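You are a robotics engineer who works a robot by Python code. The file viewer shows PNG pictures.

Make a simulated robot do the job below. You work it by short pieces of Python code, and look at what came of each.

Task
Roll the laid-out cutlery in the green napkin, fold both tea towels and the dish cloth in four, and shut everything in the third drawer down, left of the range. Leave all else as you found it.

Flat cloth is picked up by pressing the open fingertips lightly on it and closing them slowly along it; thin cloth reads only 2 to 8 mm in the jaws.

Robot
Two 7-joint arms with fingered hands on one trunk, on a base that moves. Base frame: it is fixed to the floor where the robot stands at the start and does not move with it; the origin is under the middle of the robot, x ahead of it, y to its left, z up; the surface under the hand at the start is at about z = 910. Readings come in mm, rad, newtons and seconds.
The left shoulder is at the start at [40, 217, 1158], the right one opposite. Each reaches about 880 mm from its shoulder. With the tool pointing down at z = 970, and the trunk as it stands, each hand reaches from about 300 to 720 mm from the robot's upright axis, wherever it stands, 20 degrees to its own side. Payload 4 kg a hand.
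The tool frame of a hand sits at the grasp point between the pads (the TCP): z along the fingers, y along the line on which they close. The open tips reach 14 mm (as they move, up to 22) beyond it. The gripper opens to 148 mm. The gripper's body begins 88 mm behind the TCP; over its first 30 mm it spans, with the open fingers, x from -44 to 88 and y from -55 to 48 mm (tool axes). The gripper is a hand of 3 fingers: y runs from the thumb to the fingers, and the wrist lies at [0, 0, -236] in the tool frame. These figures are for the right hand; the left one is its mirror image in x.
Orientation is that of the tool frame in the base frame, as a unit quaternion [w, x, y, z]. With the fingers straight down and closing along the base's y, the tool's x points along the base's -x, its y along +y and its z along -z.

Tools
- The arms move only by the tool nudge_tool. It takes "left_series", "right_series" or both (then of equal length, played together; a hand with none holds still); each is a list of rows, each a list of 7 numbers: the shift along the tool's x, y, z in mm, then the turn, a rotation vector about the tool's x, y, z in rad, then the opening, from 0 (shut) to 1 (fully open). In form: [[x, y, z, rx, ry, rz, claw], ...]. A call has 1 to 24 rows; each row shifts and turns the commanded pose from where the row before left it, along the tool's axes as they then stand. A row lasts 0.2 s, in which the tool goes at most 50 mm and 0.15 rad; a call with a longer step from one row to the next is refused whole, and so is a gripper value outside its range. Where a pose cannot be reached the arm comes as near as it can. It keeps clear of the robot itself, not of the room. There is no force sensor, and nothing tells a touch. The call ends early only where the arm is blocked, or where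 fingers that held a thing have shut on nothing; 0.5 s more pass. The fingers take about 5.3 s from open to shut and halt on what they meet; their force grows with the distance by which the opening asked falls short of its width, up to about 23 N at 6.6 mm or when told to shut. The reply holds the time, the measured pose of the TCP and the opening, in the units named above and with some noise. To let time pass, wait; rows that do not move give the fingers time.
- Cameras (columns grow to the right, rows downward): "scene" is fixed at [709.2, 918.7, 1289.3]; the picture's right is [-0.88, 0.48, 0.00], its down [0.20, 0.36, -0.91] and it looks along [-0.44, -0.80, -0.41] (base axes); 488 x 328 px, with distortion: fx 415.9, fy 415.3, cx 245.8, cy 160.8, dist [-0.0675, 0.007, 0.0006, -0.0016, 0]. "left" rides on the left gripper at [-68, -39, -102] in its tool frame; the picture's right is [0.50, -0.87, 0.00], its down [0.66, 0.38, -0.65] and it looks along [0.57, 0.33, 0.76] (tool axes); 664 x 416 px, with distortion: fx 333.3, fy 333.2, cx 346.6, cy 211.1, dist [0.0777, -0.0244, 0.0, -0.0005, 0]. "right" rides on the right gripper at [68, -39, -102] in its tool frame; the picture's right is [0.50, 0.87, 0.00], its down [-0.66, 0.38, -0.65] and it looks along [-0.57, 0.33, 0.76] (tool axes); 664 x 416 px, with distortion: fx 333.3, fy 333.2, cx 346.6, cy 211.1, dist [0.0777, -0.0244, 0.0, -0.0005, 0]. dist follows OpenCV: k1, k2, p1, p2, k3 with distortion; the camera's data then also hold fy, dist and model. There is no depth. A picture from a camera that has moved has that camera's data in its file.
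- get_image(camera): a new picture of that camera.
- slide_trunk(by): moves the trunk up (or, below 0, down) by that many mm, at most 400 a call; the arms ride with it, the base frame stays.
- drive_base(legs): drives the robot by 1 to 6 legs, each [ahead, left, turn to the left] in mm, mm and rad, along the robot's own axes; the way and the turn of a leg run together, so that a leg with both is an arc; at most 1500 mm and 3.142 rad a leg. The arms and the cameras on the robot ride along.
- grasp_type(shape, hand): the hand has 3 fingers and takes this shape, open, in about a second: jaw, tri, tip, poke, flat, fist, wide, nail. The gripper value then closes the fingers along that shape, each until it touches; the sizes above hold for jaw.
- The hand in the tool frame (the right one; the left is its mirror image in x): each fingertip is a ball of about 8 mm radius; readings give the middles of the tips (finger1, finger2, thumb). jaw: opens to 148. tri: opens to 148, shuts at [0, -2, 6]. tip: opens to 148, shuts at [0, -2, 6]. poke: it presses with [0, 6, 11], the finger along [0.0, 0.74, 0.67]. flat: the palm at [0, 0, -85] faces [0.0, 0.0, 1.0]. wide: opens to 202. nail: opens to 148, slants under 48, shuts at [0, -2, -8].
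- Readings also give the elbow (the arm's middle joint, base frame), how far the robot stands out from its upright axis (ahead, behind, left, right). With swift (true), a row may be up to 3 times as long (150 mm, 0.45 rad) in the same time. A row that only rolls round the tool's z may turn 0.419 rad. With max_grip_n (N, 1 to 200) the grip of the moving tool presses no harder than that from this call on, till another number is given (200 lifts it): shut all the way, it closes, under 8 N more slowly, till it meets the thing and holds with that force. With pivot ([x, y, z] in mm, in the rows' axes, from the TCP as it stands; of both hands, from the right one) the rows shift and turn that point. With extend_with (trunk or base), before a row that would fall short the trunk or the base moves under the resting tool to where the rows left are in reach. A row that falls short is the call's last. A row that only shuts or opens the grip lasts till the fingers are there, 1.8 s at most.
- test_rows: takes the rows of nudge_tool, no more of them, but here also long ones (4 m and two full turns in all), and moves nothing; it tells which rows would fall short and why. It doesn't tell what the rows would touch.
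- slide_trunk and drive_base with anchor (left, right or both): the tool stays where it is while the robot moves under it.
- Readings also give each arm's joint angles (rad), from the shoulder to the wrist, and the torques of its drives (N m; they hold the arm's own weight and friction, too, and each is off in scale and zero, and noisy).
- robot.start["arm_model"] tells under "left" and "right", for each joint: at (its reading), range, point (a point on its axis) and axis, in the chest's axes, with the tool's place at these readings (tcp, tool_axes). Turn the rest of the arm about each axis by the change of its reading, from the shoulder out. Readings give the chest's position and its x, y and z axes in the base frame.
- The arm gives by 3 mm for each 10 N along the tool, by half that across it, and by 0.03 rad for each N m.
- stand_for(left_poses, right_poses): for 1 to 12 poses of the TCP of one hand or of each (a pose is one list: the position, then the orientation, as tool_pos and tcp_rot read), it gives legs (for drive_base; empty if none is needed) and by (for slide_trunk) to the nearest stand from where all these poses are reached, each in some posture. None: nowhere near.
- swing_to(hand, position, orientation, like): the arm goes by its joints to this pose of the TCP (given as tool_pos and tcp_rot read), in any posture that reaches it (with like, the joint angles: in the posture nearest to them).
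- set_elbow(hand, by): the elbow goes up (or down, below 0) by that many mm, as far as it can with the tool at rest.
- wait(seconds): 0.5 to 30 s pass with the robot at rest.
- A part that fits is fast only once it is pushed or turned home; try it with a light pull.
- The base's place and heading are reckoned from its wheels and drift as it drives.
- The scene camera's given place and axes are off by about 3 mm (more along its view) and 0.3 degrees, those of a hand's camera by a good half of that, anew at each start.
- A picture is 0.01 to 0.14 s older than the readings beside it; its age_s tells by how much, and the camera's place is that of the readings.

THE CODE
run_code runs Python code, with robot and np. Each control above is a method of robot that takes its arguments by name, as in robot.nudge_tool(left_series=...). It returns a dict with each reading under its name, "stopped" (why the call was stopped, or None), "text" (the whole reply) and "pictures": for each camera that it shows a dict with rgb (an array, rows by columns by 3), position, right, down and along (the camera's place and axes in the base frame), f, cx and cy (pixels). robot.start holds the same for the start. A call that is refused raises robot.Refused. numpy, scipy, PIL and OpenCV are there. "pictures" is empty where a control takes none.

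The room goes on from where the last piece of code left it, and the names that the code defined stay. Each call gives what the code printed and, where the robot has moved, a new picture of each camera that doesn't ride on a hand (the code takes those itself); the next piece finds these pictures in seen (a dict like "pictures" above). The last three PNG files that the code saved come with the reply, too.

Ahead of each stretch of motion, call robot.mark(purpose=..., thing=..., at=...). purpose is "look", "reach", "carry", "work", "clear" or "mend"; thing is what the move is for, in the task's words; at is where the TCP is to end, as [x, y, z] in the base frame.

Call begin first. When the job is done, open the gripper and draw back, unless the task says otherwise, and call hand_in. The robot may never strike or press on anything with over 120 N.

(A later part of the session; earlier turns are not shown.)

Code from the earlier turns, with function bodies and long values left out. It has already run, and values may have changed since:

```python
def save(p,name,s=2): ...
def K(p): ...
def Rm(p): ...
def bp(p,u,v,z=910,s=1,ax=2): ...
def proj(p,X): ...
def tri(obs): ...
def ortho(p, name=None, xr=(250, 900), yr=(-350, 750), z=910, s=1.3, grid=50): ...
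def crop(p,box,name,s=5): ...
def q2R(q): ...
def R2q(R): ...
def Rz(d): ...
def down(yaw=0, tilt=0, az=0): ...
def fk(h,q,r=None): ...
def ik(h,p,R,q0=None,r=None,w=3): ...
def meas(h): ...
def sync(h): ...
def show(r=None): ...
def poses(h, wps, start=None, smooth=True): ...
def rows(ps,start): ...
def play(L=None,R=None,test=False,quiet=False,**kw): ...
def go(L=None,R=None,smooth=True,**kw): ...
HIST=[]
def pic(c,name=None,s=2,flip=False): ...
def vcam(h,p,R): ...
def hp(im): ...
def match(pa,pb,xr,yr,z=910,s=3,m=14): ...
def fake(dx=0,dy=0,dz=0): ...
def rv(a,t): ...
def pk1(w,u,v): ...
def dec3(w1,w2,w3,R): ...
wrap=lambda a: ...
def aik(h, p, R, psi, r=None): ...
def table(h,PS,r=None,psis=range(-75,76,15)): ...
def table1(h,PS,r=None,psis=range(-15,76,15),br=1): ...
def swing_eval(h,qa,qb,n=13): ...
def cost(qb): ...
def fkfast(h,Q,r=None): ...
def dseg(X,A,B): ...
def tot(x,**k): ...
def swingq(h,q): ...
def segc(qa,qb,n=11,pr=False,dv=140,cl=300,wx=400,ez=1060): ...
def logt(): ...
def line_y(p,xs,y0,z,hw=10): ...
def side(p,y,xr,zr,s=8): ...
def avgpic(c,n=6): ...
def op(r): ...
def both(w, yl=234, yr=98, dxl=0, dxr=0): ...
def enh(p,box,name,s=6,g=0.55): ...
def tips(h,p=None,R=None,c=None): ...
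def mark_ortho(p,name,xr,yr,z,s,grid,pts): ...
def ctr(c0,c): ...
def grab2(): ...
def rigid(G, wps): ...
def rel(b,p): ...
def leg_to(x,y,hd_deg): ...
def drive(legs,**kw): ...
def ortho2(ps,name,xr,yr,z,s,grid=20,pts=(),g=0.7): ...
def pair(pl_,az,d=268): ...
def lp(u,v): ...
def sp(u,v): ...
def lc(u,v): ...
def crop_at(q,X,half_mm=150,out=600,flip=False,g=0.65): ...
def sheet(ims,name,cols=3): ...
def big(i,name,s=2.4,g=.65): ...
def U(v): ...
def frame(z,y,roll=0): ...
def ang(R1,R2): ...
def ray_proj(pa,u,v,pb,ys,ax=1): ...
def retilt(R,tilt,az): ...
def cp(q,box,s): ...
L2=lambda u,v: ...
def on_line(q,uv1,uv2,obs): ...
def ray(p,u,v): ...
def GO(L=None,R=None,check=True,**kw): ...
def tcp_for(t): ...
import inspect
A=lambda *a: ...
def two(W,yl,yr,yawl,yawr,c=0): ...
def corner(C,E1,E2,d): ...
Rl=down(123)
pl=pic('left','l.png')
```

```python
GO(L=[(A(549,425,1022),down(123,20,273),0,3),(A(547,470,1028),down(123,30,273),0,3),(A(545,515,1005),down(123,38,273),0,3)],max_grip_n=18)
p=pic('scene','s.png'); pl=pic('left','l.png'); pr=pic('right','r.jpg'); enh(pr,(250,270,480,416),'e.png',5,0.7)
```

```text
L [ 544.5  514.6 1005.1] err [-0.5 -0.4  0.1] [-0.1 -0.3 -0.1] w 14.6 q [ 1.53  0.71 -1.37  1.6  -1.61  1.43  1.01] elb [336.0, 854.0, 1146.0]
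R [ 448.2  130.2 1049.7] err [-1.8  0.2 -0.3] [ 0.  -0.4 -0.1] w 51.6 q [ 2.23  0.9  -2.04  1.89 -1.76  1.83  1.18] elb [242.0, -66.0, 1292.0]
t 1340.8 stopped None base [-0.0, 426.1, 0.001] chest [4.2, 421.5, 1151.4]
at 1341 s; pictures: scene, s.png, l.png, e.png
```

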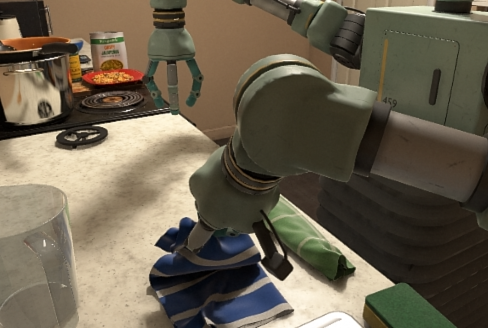

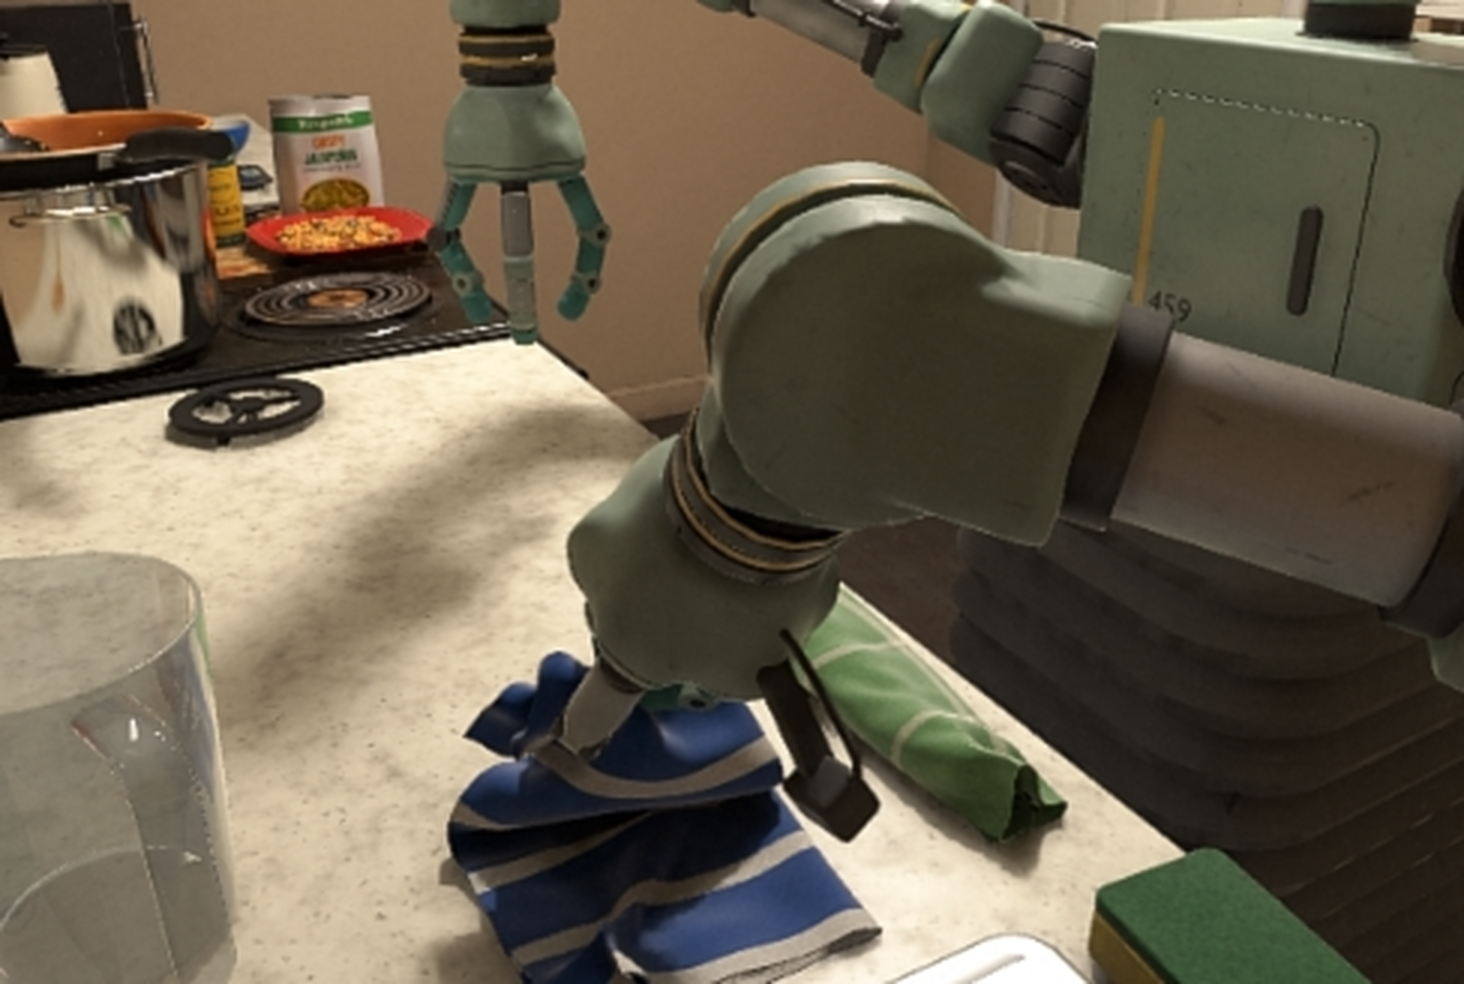

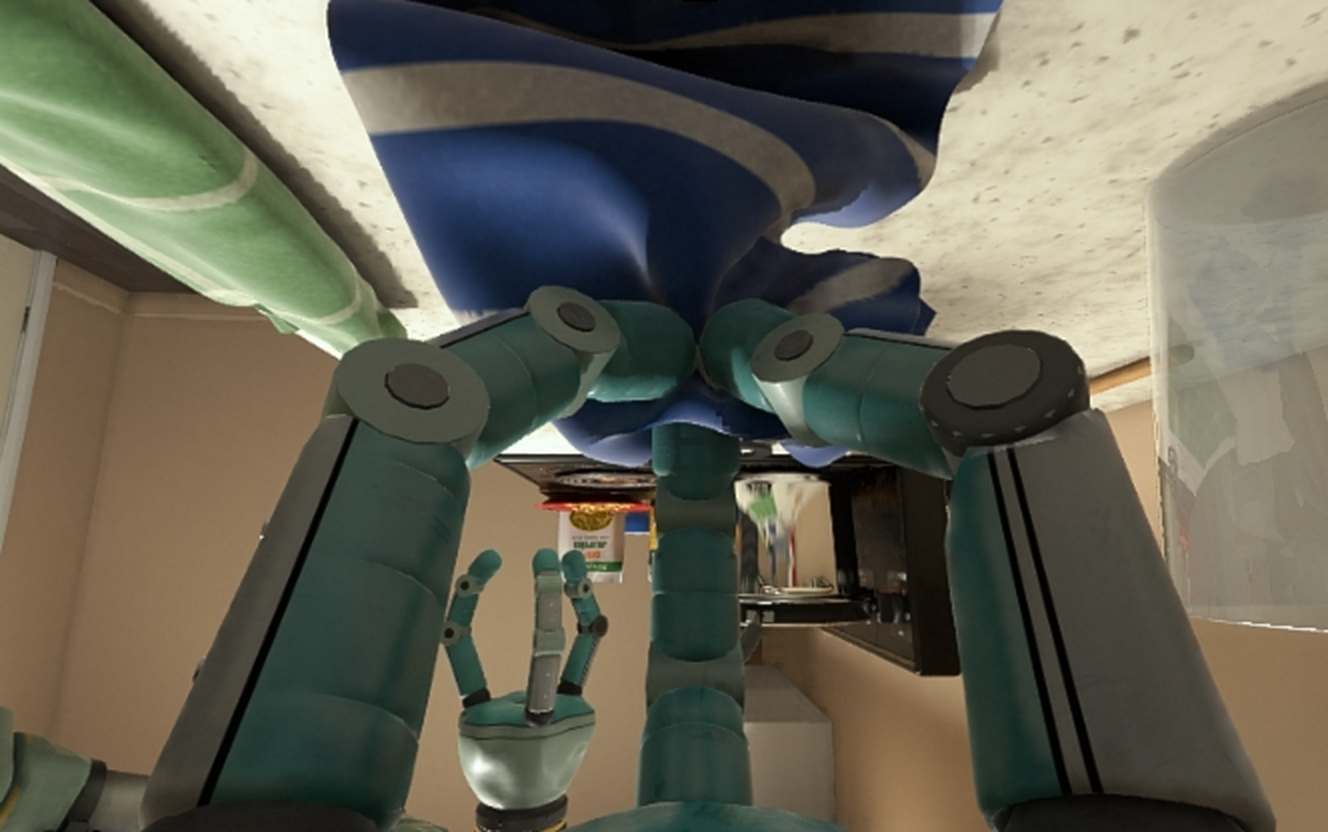

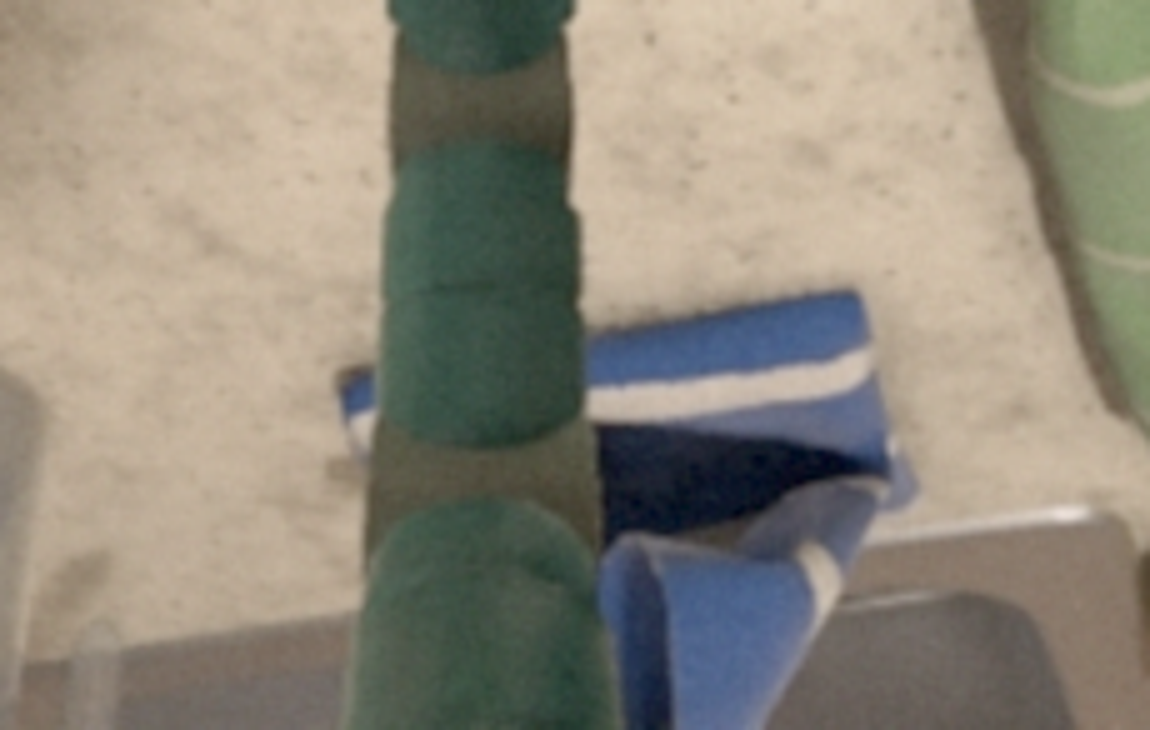

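```python
GO(L=[(A(543,555,985),down(123,46,273),0,3),(A(541,582,958),down(123,50,273),0,3)],R=[(A(520,290,1040),down(60),.36,6)],max_grip_n=18)
p=pic('scene','s.png'); pl=pic('left','l.png'); pr=pic('right','r.png')
```

```text
L [540.7 583.2 957.4] err [-0.3  1.2 -0.6] [ 0.  -0.1 -0.1] w 14.6 q [ 1.28  0.89 -1.26  1.55 -1.41  1.33  0.69] elb [285.0, 903.0, 1095.0]
R [ 519.2  291.8 1039.9] err [-0.8  1.8 -0.1] [ 0.  -0.3  0. ] w 51.6 q [ 2.04  0.46 -1.93  1.6  -1.69  1.72  1.03] elb [346.0, 67.0, 1303.0]
t 1343.0 stopped None base [-0.0, 426.1, 0.001] chest [4.7, 423.0, 1156.8]
at 1343 s; pictures: scene, s.png, l.png, r.png
```

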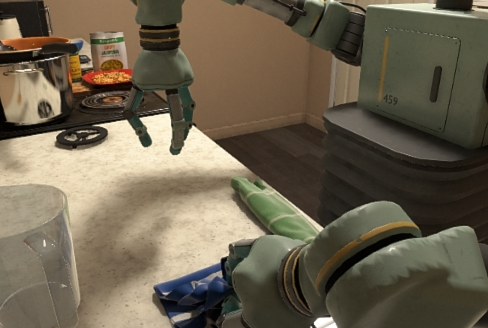

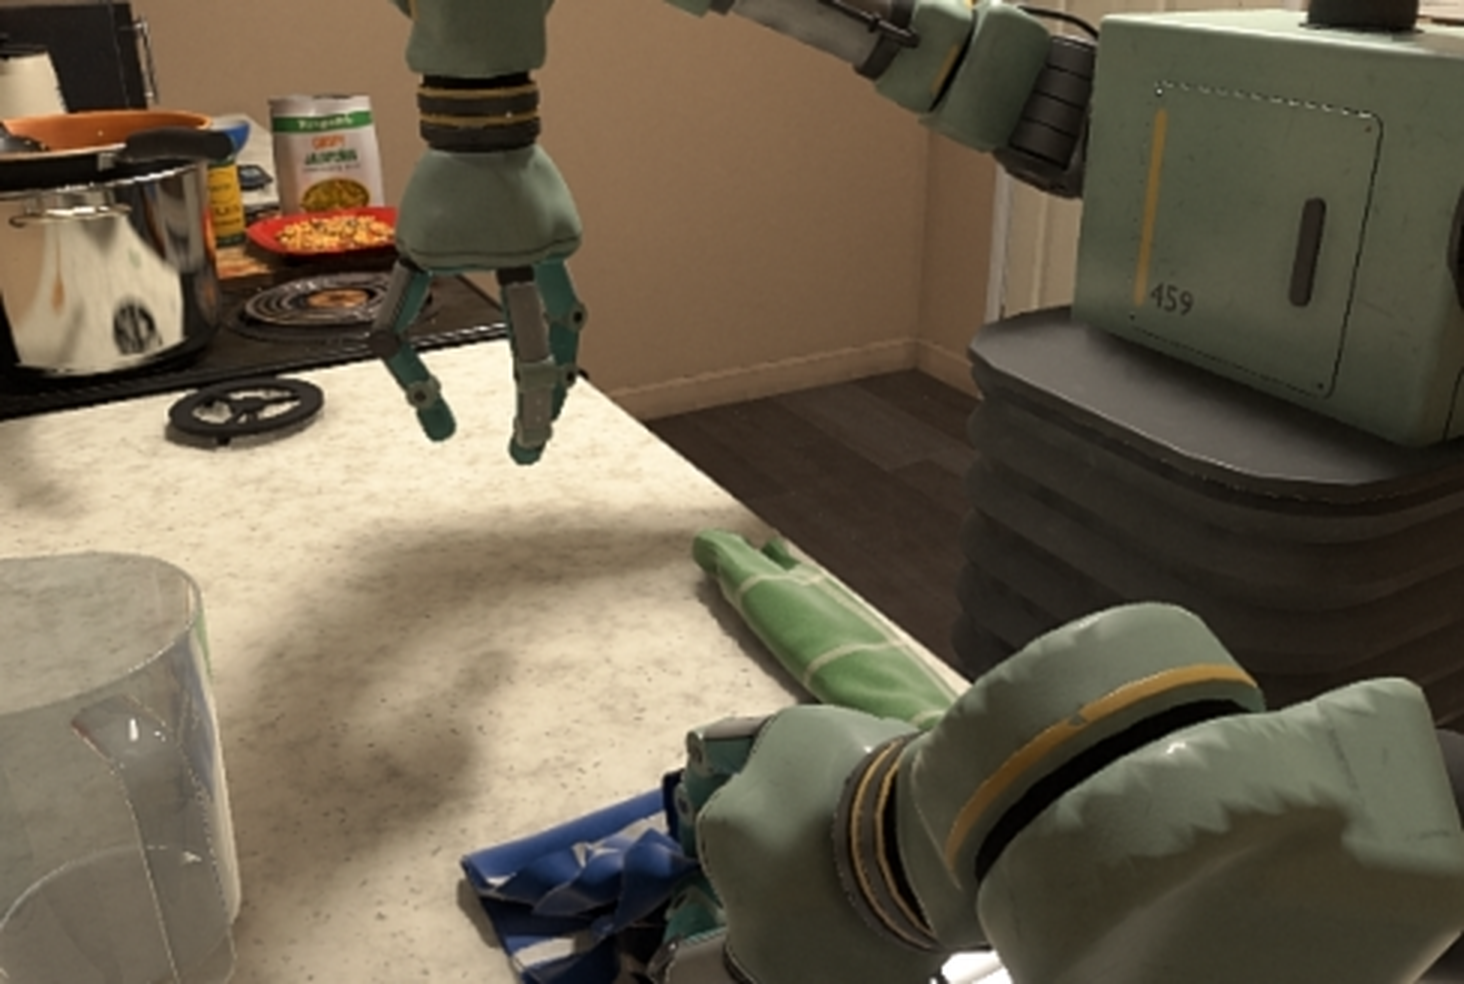

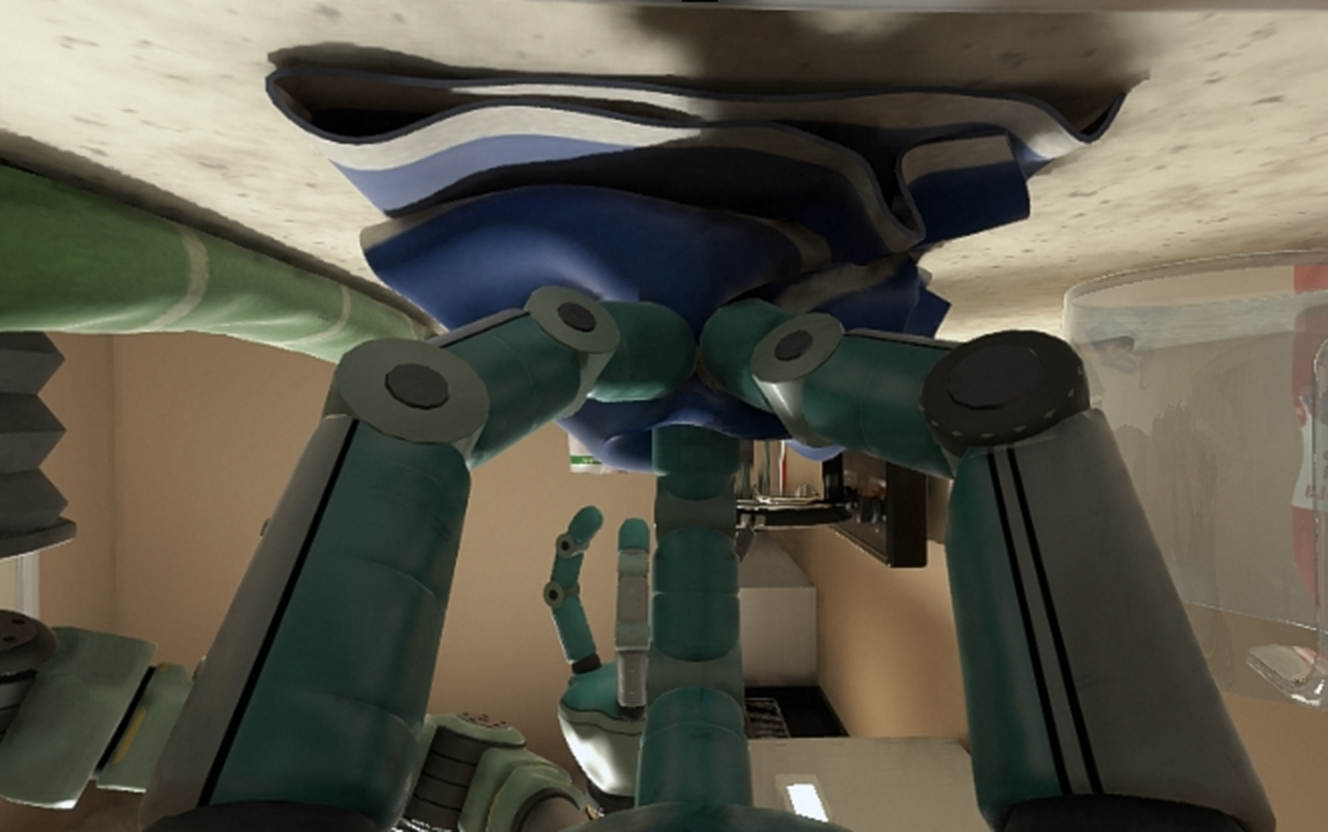

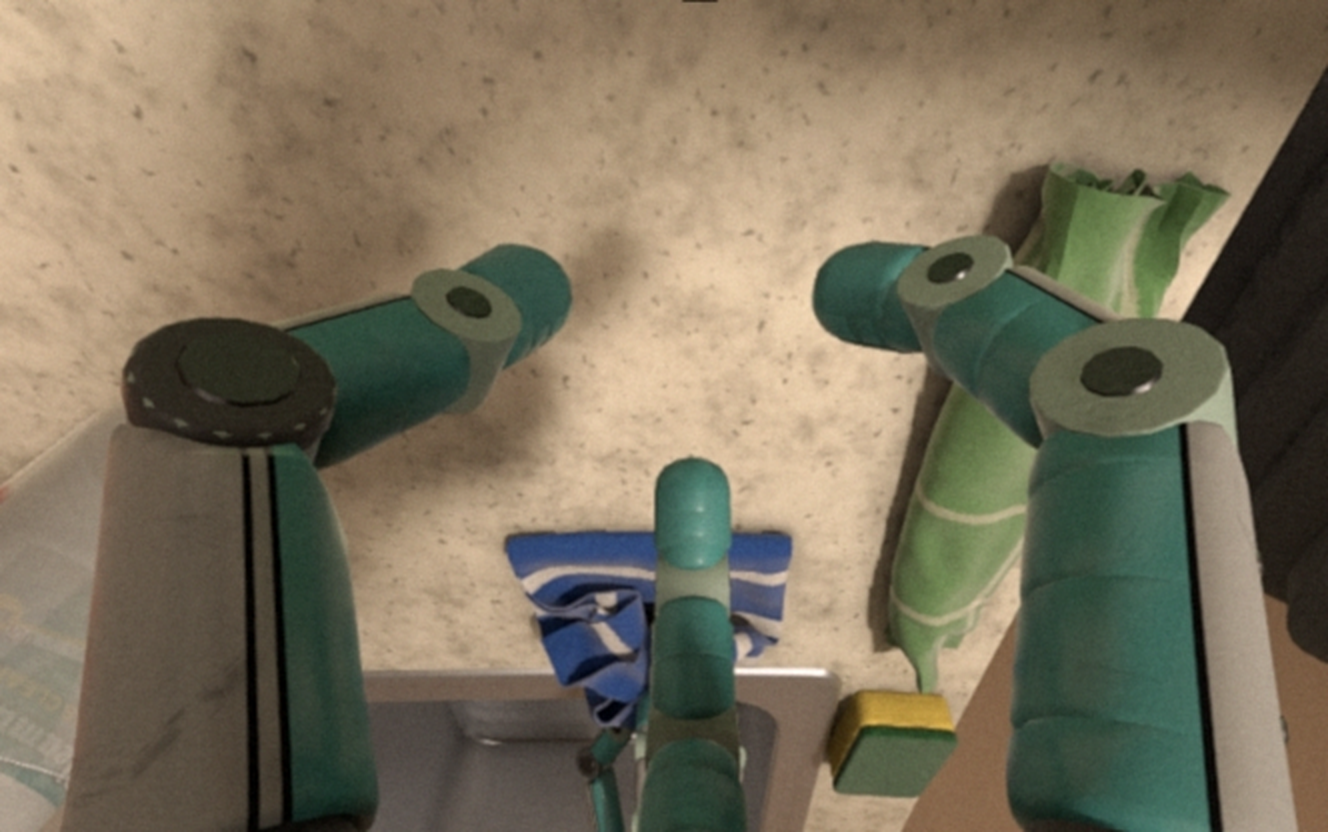

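```python
print(bp(pr,505,540,920,2).round(0),bp(pr,792,540,920,2).round(0), bp(p,462,860,922,3).round(0))
print(bp(pl,268,78,915,2).round(0),bp(pl,700,85,914,2).round(0),bp(pl,1100,130,922,2).round(0))
enh(pr,(235,250,415,380),'e.png',7,0.7)
```

```text
[617. 487. 920.] [468. 486. 920.] [611. 497. 922.]
[478. 608. 915.] [541. 609. 914.] [600. 613. 922.]
at 1343 s; pictures: e.png
```

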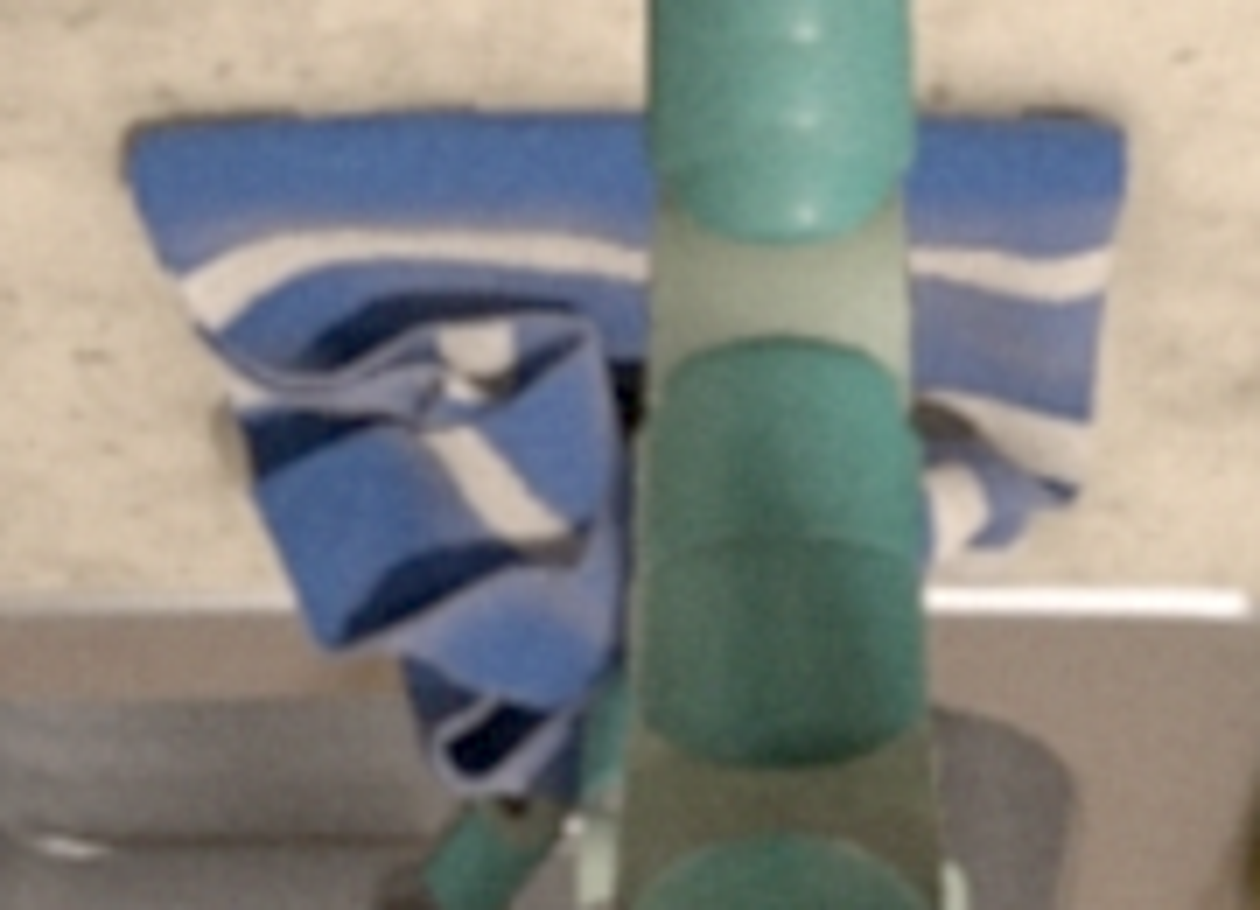

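```python
robot.mark(purpose='mend',thing='dish cloth: lay the end back flat',at=[553,356,926])
GO(L=[(A(544,540,1000),down(123,42,273),0,3),(A(547,465,1032),down(123,26,273),0,4),(A(550,400,1012),down(123,12,273),0,4),(A(553,350,968),Rl,0,4),(A(553,346,950),Rl,0,1)],R=[(A(450,140,1050),down(50),.36,9)],max_grip_n=18)
p=pic('scene','s.png'); pl=pic('left','l.png'); pr=pic('right','r.png')
```

```text
L [552.2 345.6 950.1] err [-0.8 -0.4  0.1] [ 0.1 -0.3 -0.2] w 14.6 q [ 1.74 -0.07 -1.77  1.08 -1.88  1.76  1.15] elb [398.0, 584.0, 1211.0]
R [ 448.7  139.3 1049.3] err [-1.3 -0.7 -0.7] [ 0.1 -0.3 -0.2] w 51.6 q [ 2.2   0.89 -2.02  1.9  -1.77  1.81  1.04] elb [249.0, -62.0, 1294.0]
t 1347.4 stopped None base [-0.0, 426.0, 0.001] chest [4.6, 419.9, 1156.8]
at 1347 s; pictures: scene, s.png, l.png, r.png
```

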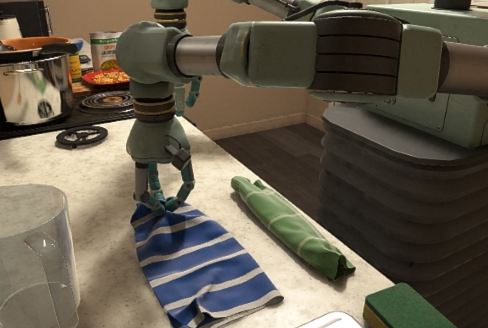

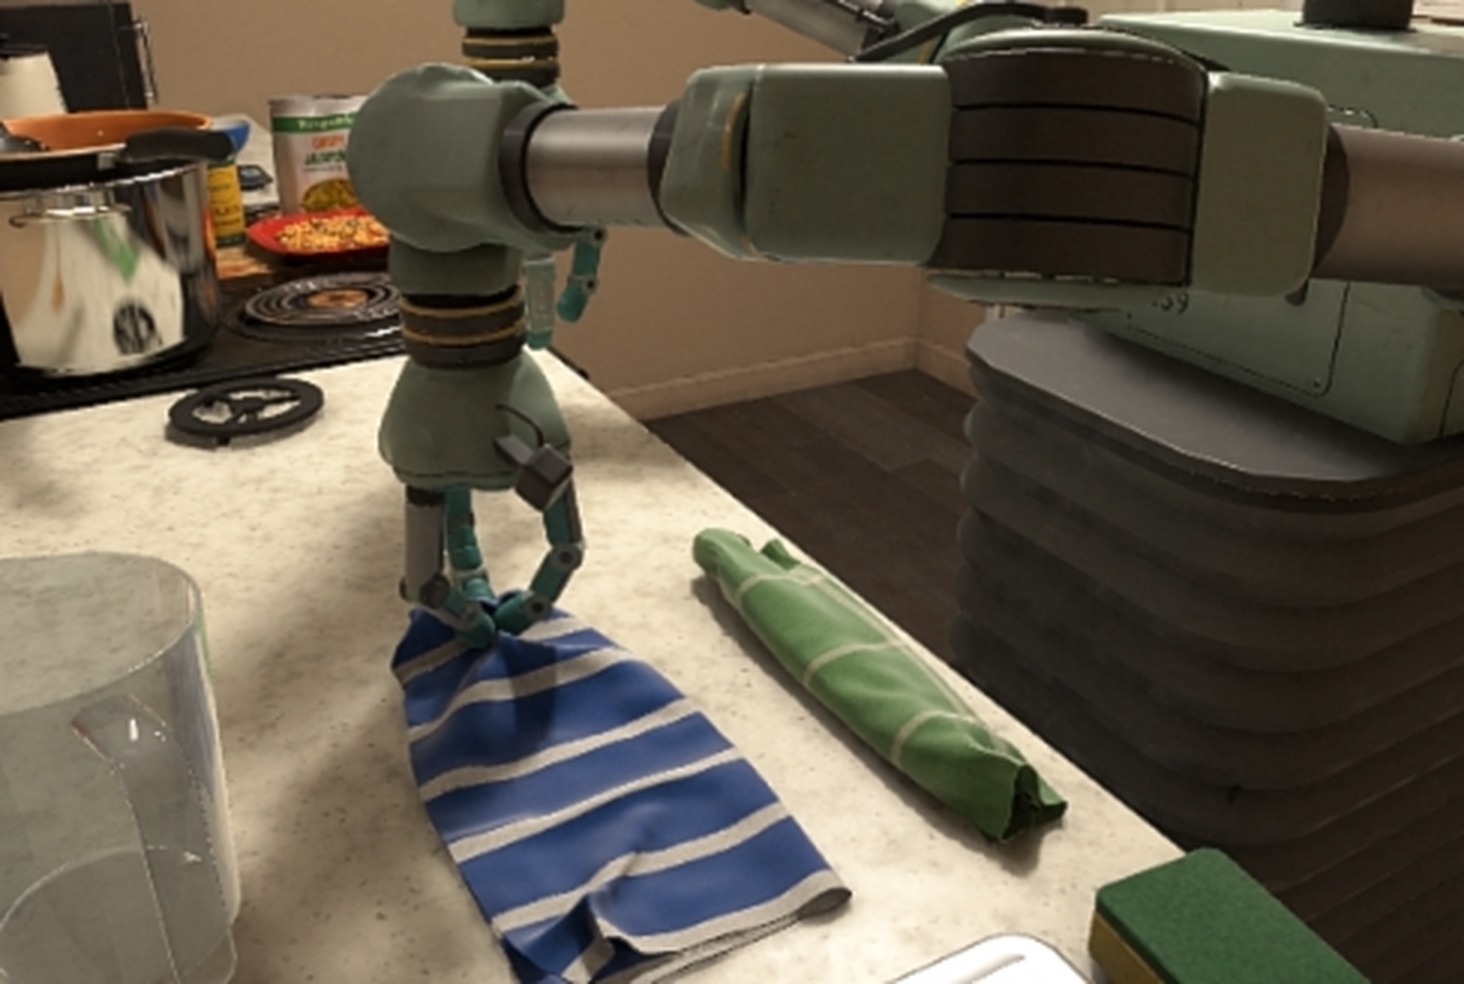

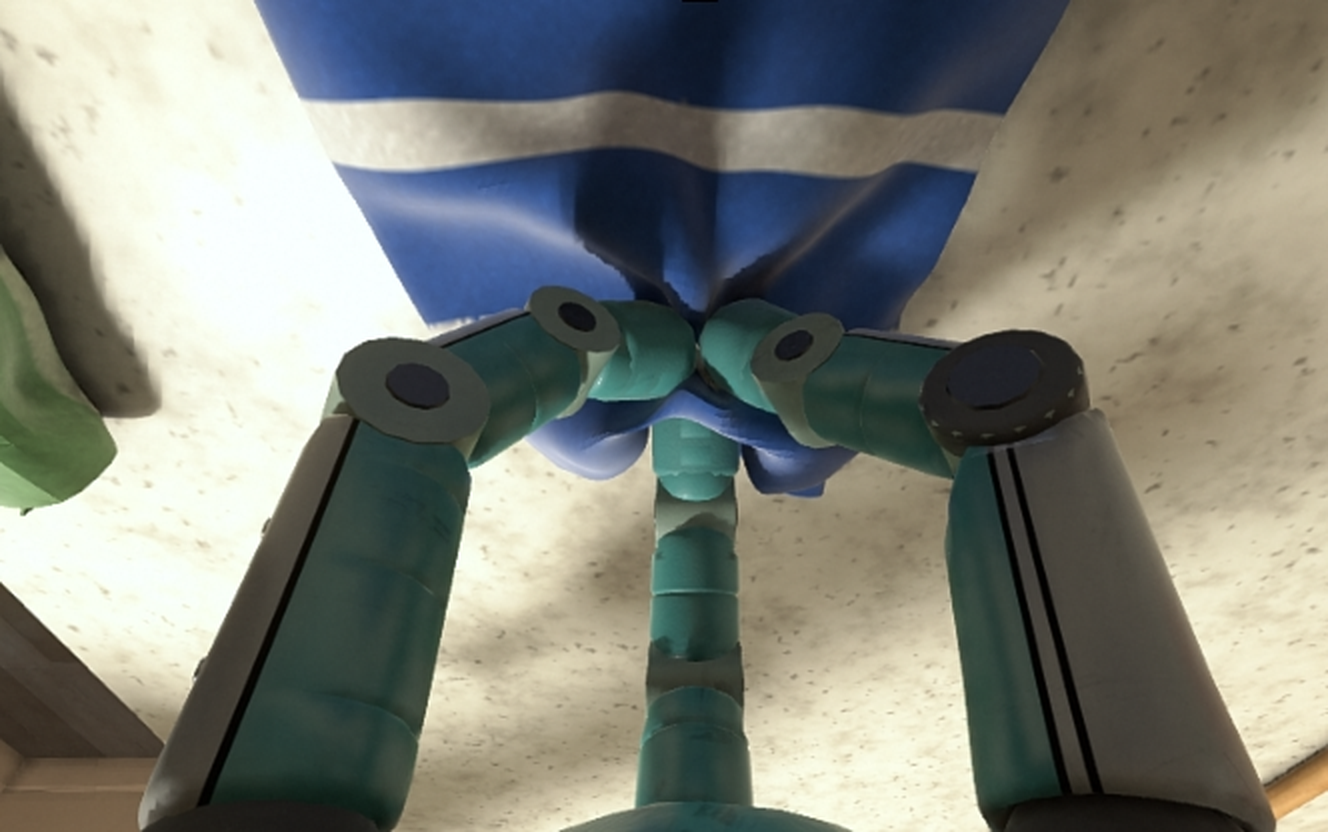

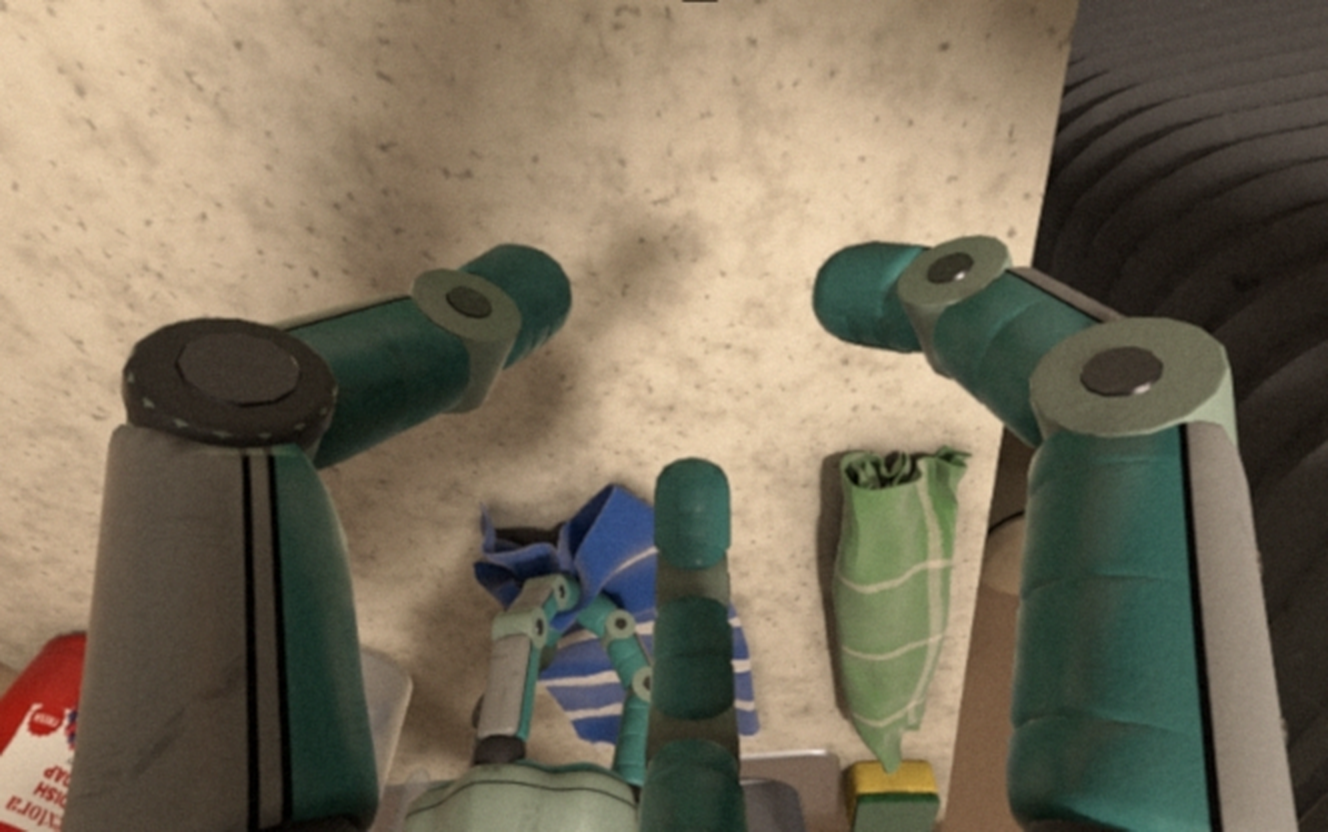

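```python
GO(L=[(A(553,357,937),Rl,0,2),(A(553,370,925),Rl,0,3)],max_grip_n=18)
GO(L=[(None,None,.42,12)],smooth=False)
GO(L=[(A(553,372,955),Rl,.42,2),(A(549,440,1000),Rl,.4,4)])
p=pic('scene','s.png'); pl=pic('left','l.png'); pr=pic('right','r.png')
```

```text
L [552.6 369.8 925.6] err [-0.4 -0.2  0.6] [-0.  -0.3 -0.1] w 14.6 q [ 1.7   0.   -1.78  1.16 -1.9   1.71  1.19] elb [402.0, 609.1, 1198.0]
R [ 448.6  139.5 1049.4] err [-1.4 -0.5 -0.6] [ 0.1 -0.3 -0.2] w 51.6 q [ 2.2   0.89 -2.02  1.9  -1.77  1.81  1.04] elb [249.0, -62.0, 1294.0]
t 1348.8 stopped None base [-0.0, 426.0, 0.001] chest [4.5, 420.1, 1156.8]
L [552.1 369.8 924.8] err [-0.9 -0.2 -0.2] [ 0.1 -0.2 -0.2] w 46.6 q [ 1.7   0.   -1.78  1.16 -1.9   1.71  1.19] elb [402.0, 609.0, 1197.0]
R [ 448.7  139.3 1049.3] err [-1.3 -0.7 -0.7] [ 0.1 -0.3 -0.2] w 51.6 q [ 2.2   0.89 -2.02  1.9  -1.77  1.81  1.04] elb [249.0, -62.0, 1294.0]
t 1352.3 stopped None base [-0.0, 426.1, 0.001] chest [4.5, 420.0, 1156.7]
L [547.8 439.6 999.8] err [-1.2 -0.4 -0.2] [ 0.1 -0.3 -0.2] w 60.0 q [ 1.84  0.19 -1.77  1.33 -1.85  1.8   1.12] elb [392.0, 677.0, 1250.0]
R [ 448.6  139.  1049.2] err [-1.4 -1.  -0.8] [ 0.1 -0.3 -0.2] w 51.6 q [ 2.2   0.89 -2.02  1.9  -1.77  1.81  1.04] elb [249.0, -62.0, 1294.0]
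t 1354.5 stopped None base [-0.0, 426.1, 0.001] chest [4.5, 420.4, 1156.8]
at 1355 s; pictures: scene, s.png, l.png, r.png
```

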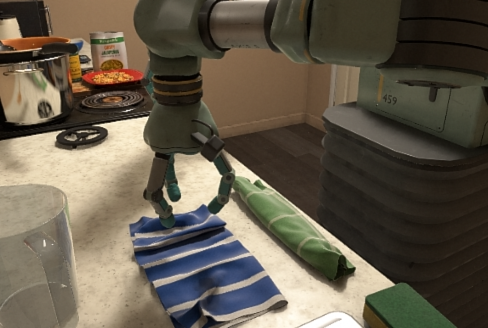

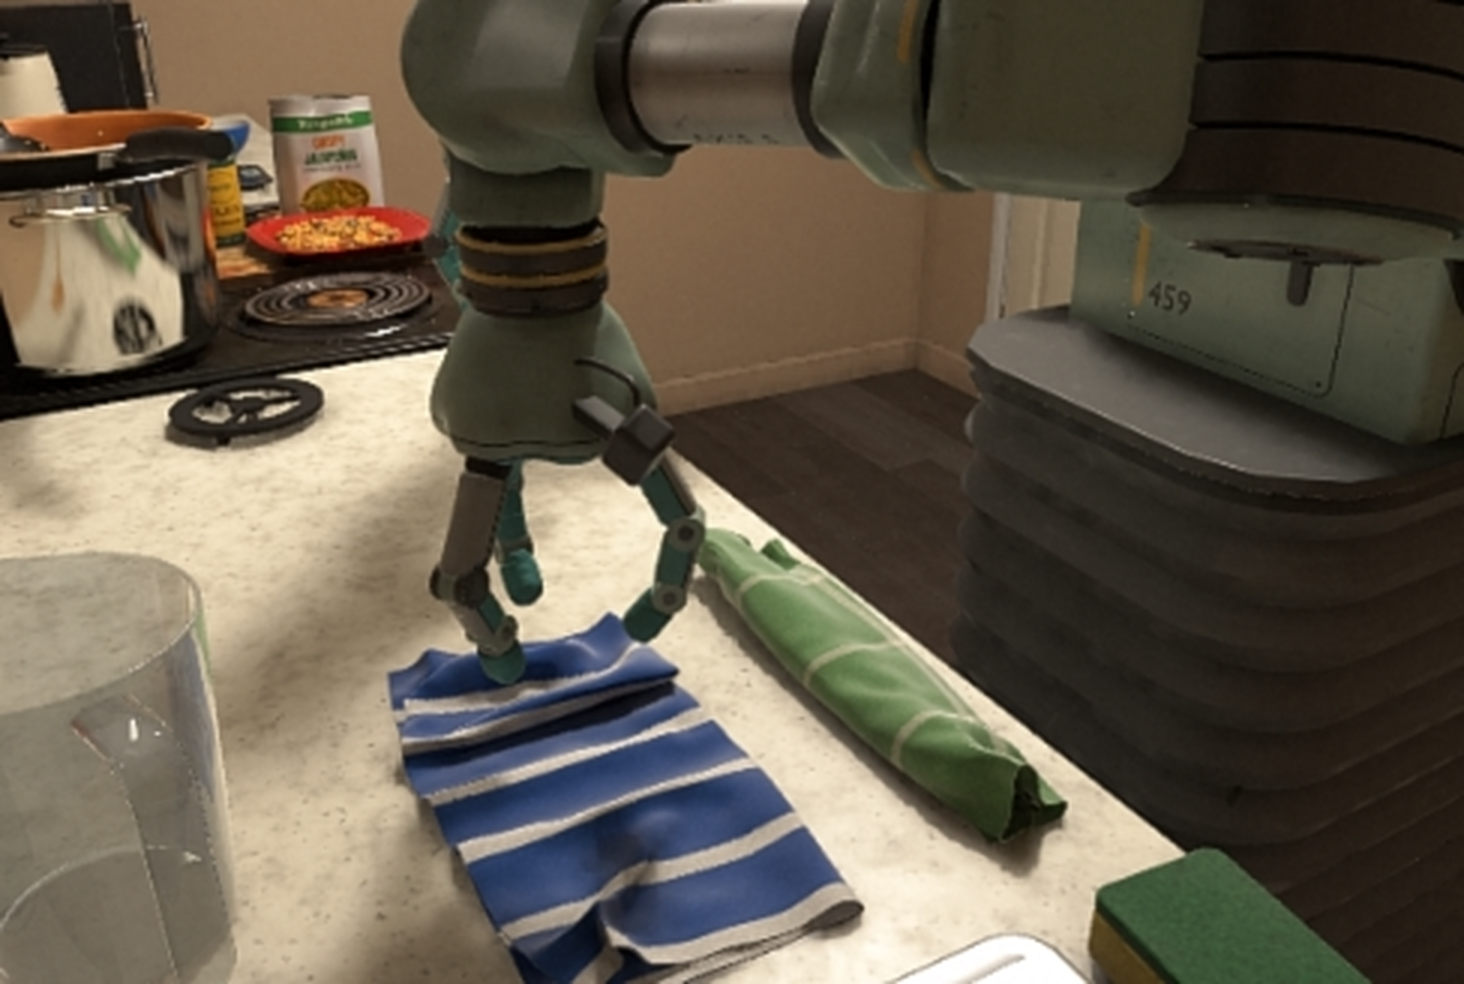

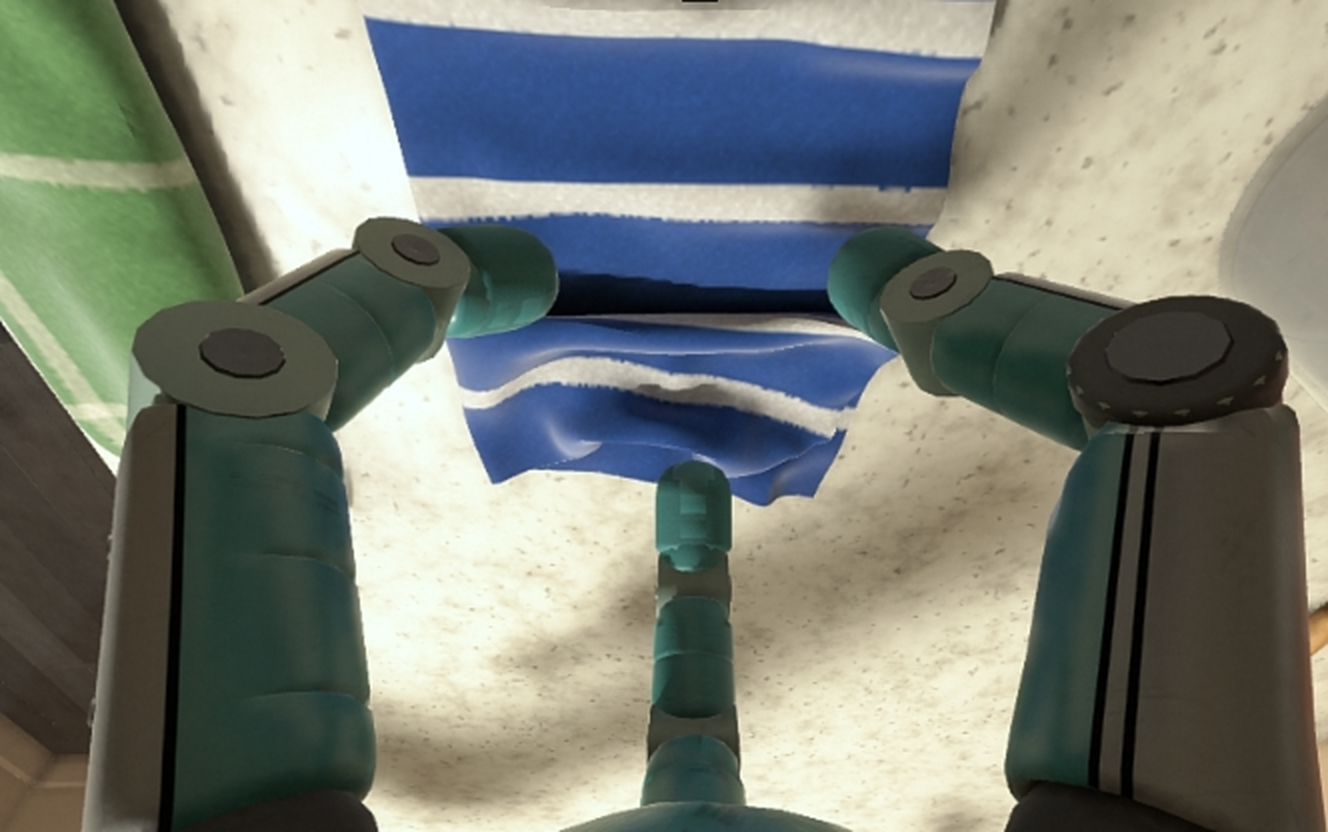

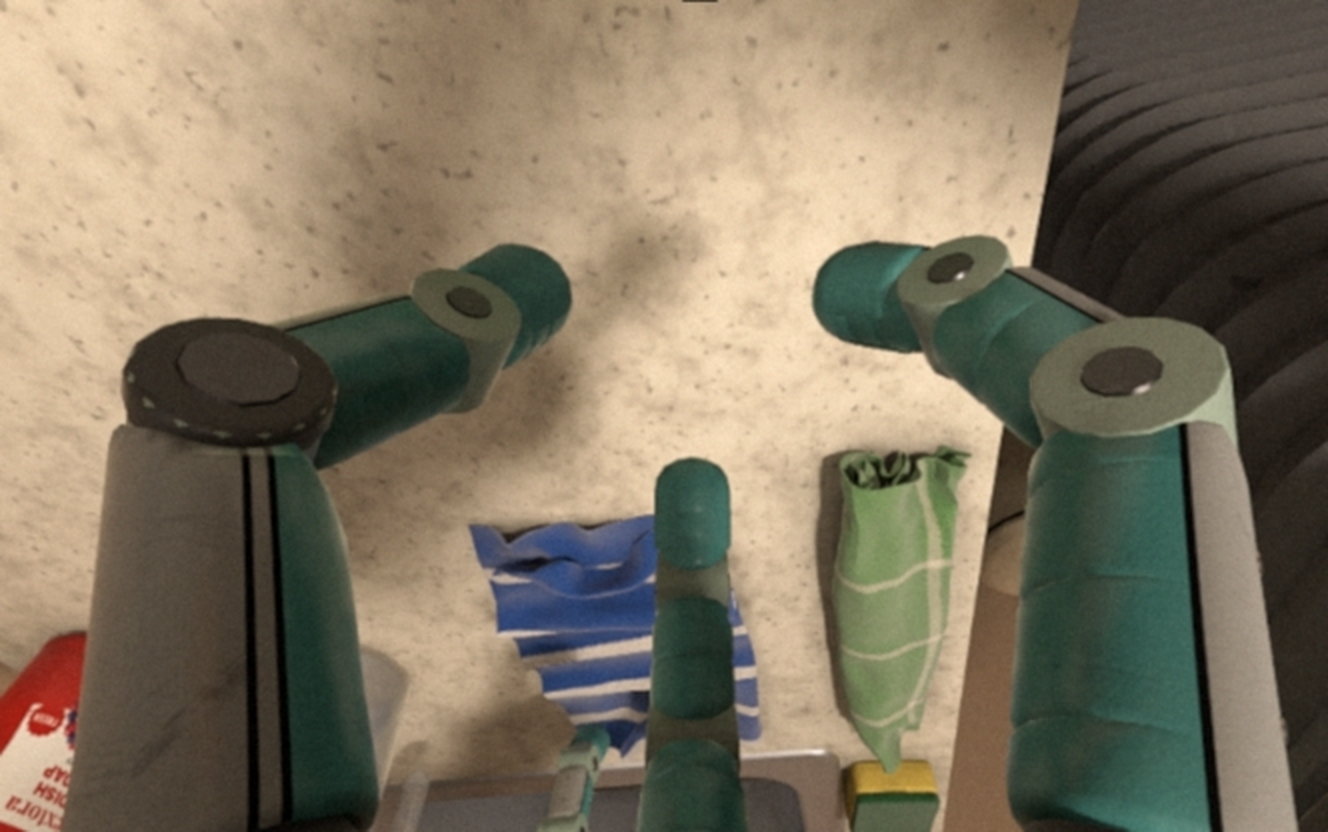

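```python
print(type(HIST),len(HIST)); 
h=HIST[-1] if isinstance(HIST,list) else None
print(type(h), list(h.keys()) if isinstance(h,dict) else [type(x) for x in h])
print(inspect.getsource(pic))
ortho2([pl,p],'o.png',(440,660),(300,680),916,2.5)
```

```text
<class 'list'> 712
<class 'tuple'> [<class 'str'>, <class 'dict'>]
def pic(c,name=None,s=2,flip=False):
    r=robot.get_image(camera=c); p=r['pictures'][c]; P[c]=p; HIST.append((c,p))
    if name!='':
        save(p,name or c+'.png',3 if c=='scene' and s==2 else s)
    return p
at 1355 s; pictures: o.png
```

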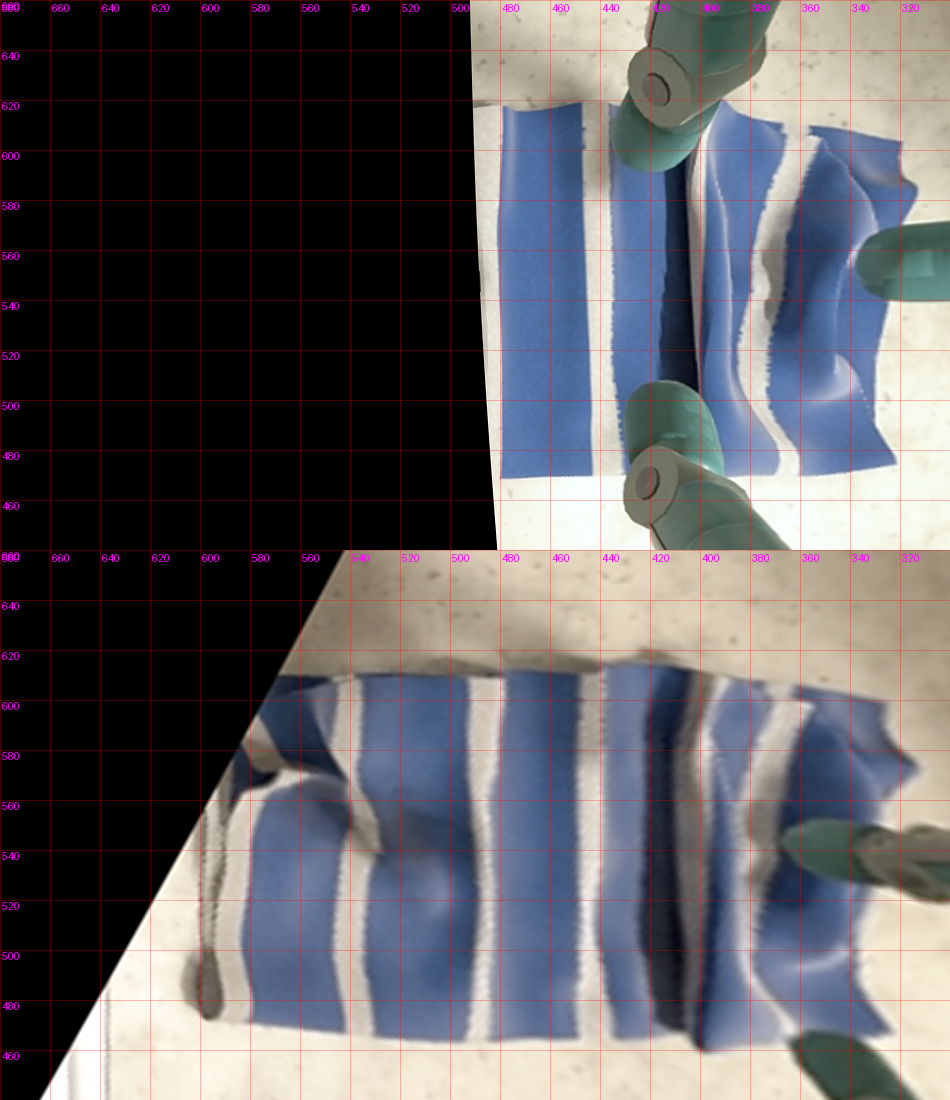

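```python
cand=[]
for i,(c,q) in enumerate(HIST):
    if c=='scene': continue
    ok=True
    for X in (A(620,880,1100),A(850,900,1000),A(700,900,1150)):
        d=X-np.array(q['position']); zc=d@np.array(q['along'])
        if zc<50: ok=False;break
        u=q['cx']+q['f']*(d@np.array(q['right']))/zc; v=q['cy']+q['f']*(d@np.array(q['down']))/zc
        if not(0<u<664 and 0<v<416): ok=False;break
    if ok: cand.append((i,c,np.round(q['position']).tolist()))
print(len(cand)); print(cand[:60])
```

```text
5
[(0, 'left', [346.0, 378.0, 1226.0]), (2, 'left', [339.0, 526.0, 1264.0]), (398, 'right', [412.0, 174.0, 991.0]), (399, 'right', [412.0, 173.0, 986.0]), (643, 'right', [494.0, 272.0, 1285.0])]
at 1355 s; pictures: none, as the robot has not moved
```

```python
save(HIST[2][1],'a.png',2); save(HIST[643][1],'b.png',2); save(HIST[0][1],'c.png',2)
```

```text
at 1355 s; pictures: a.png, b.png, c.png
```

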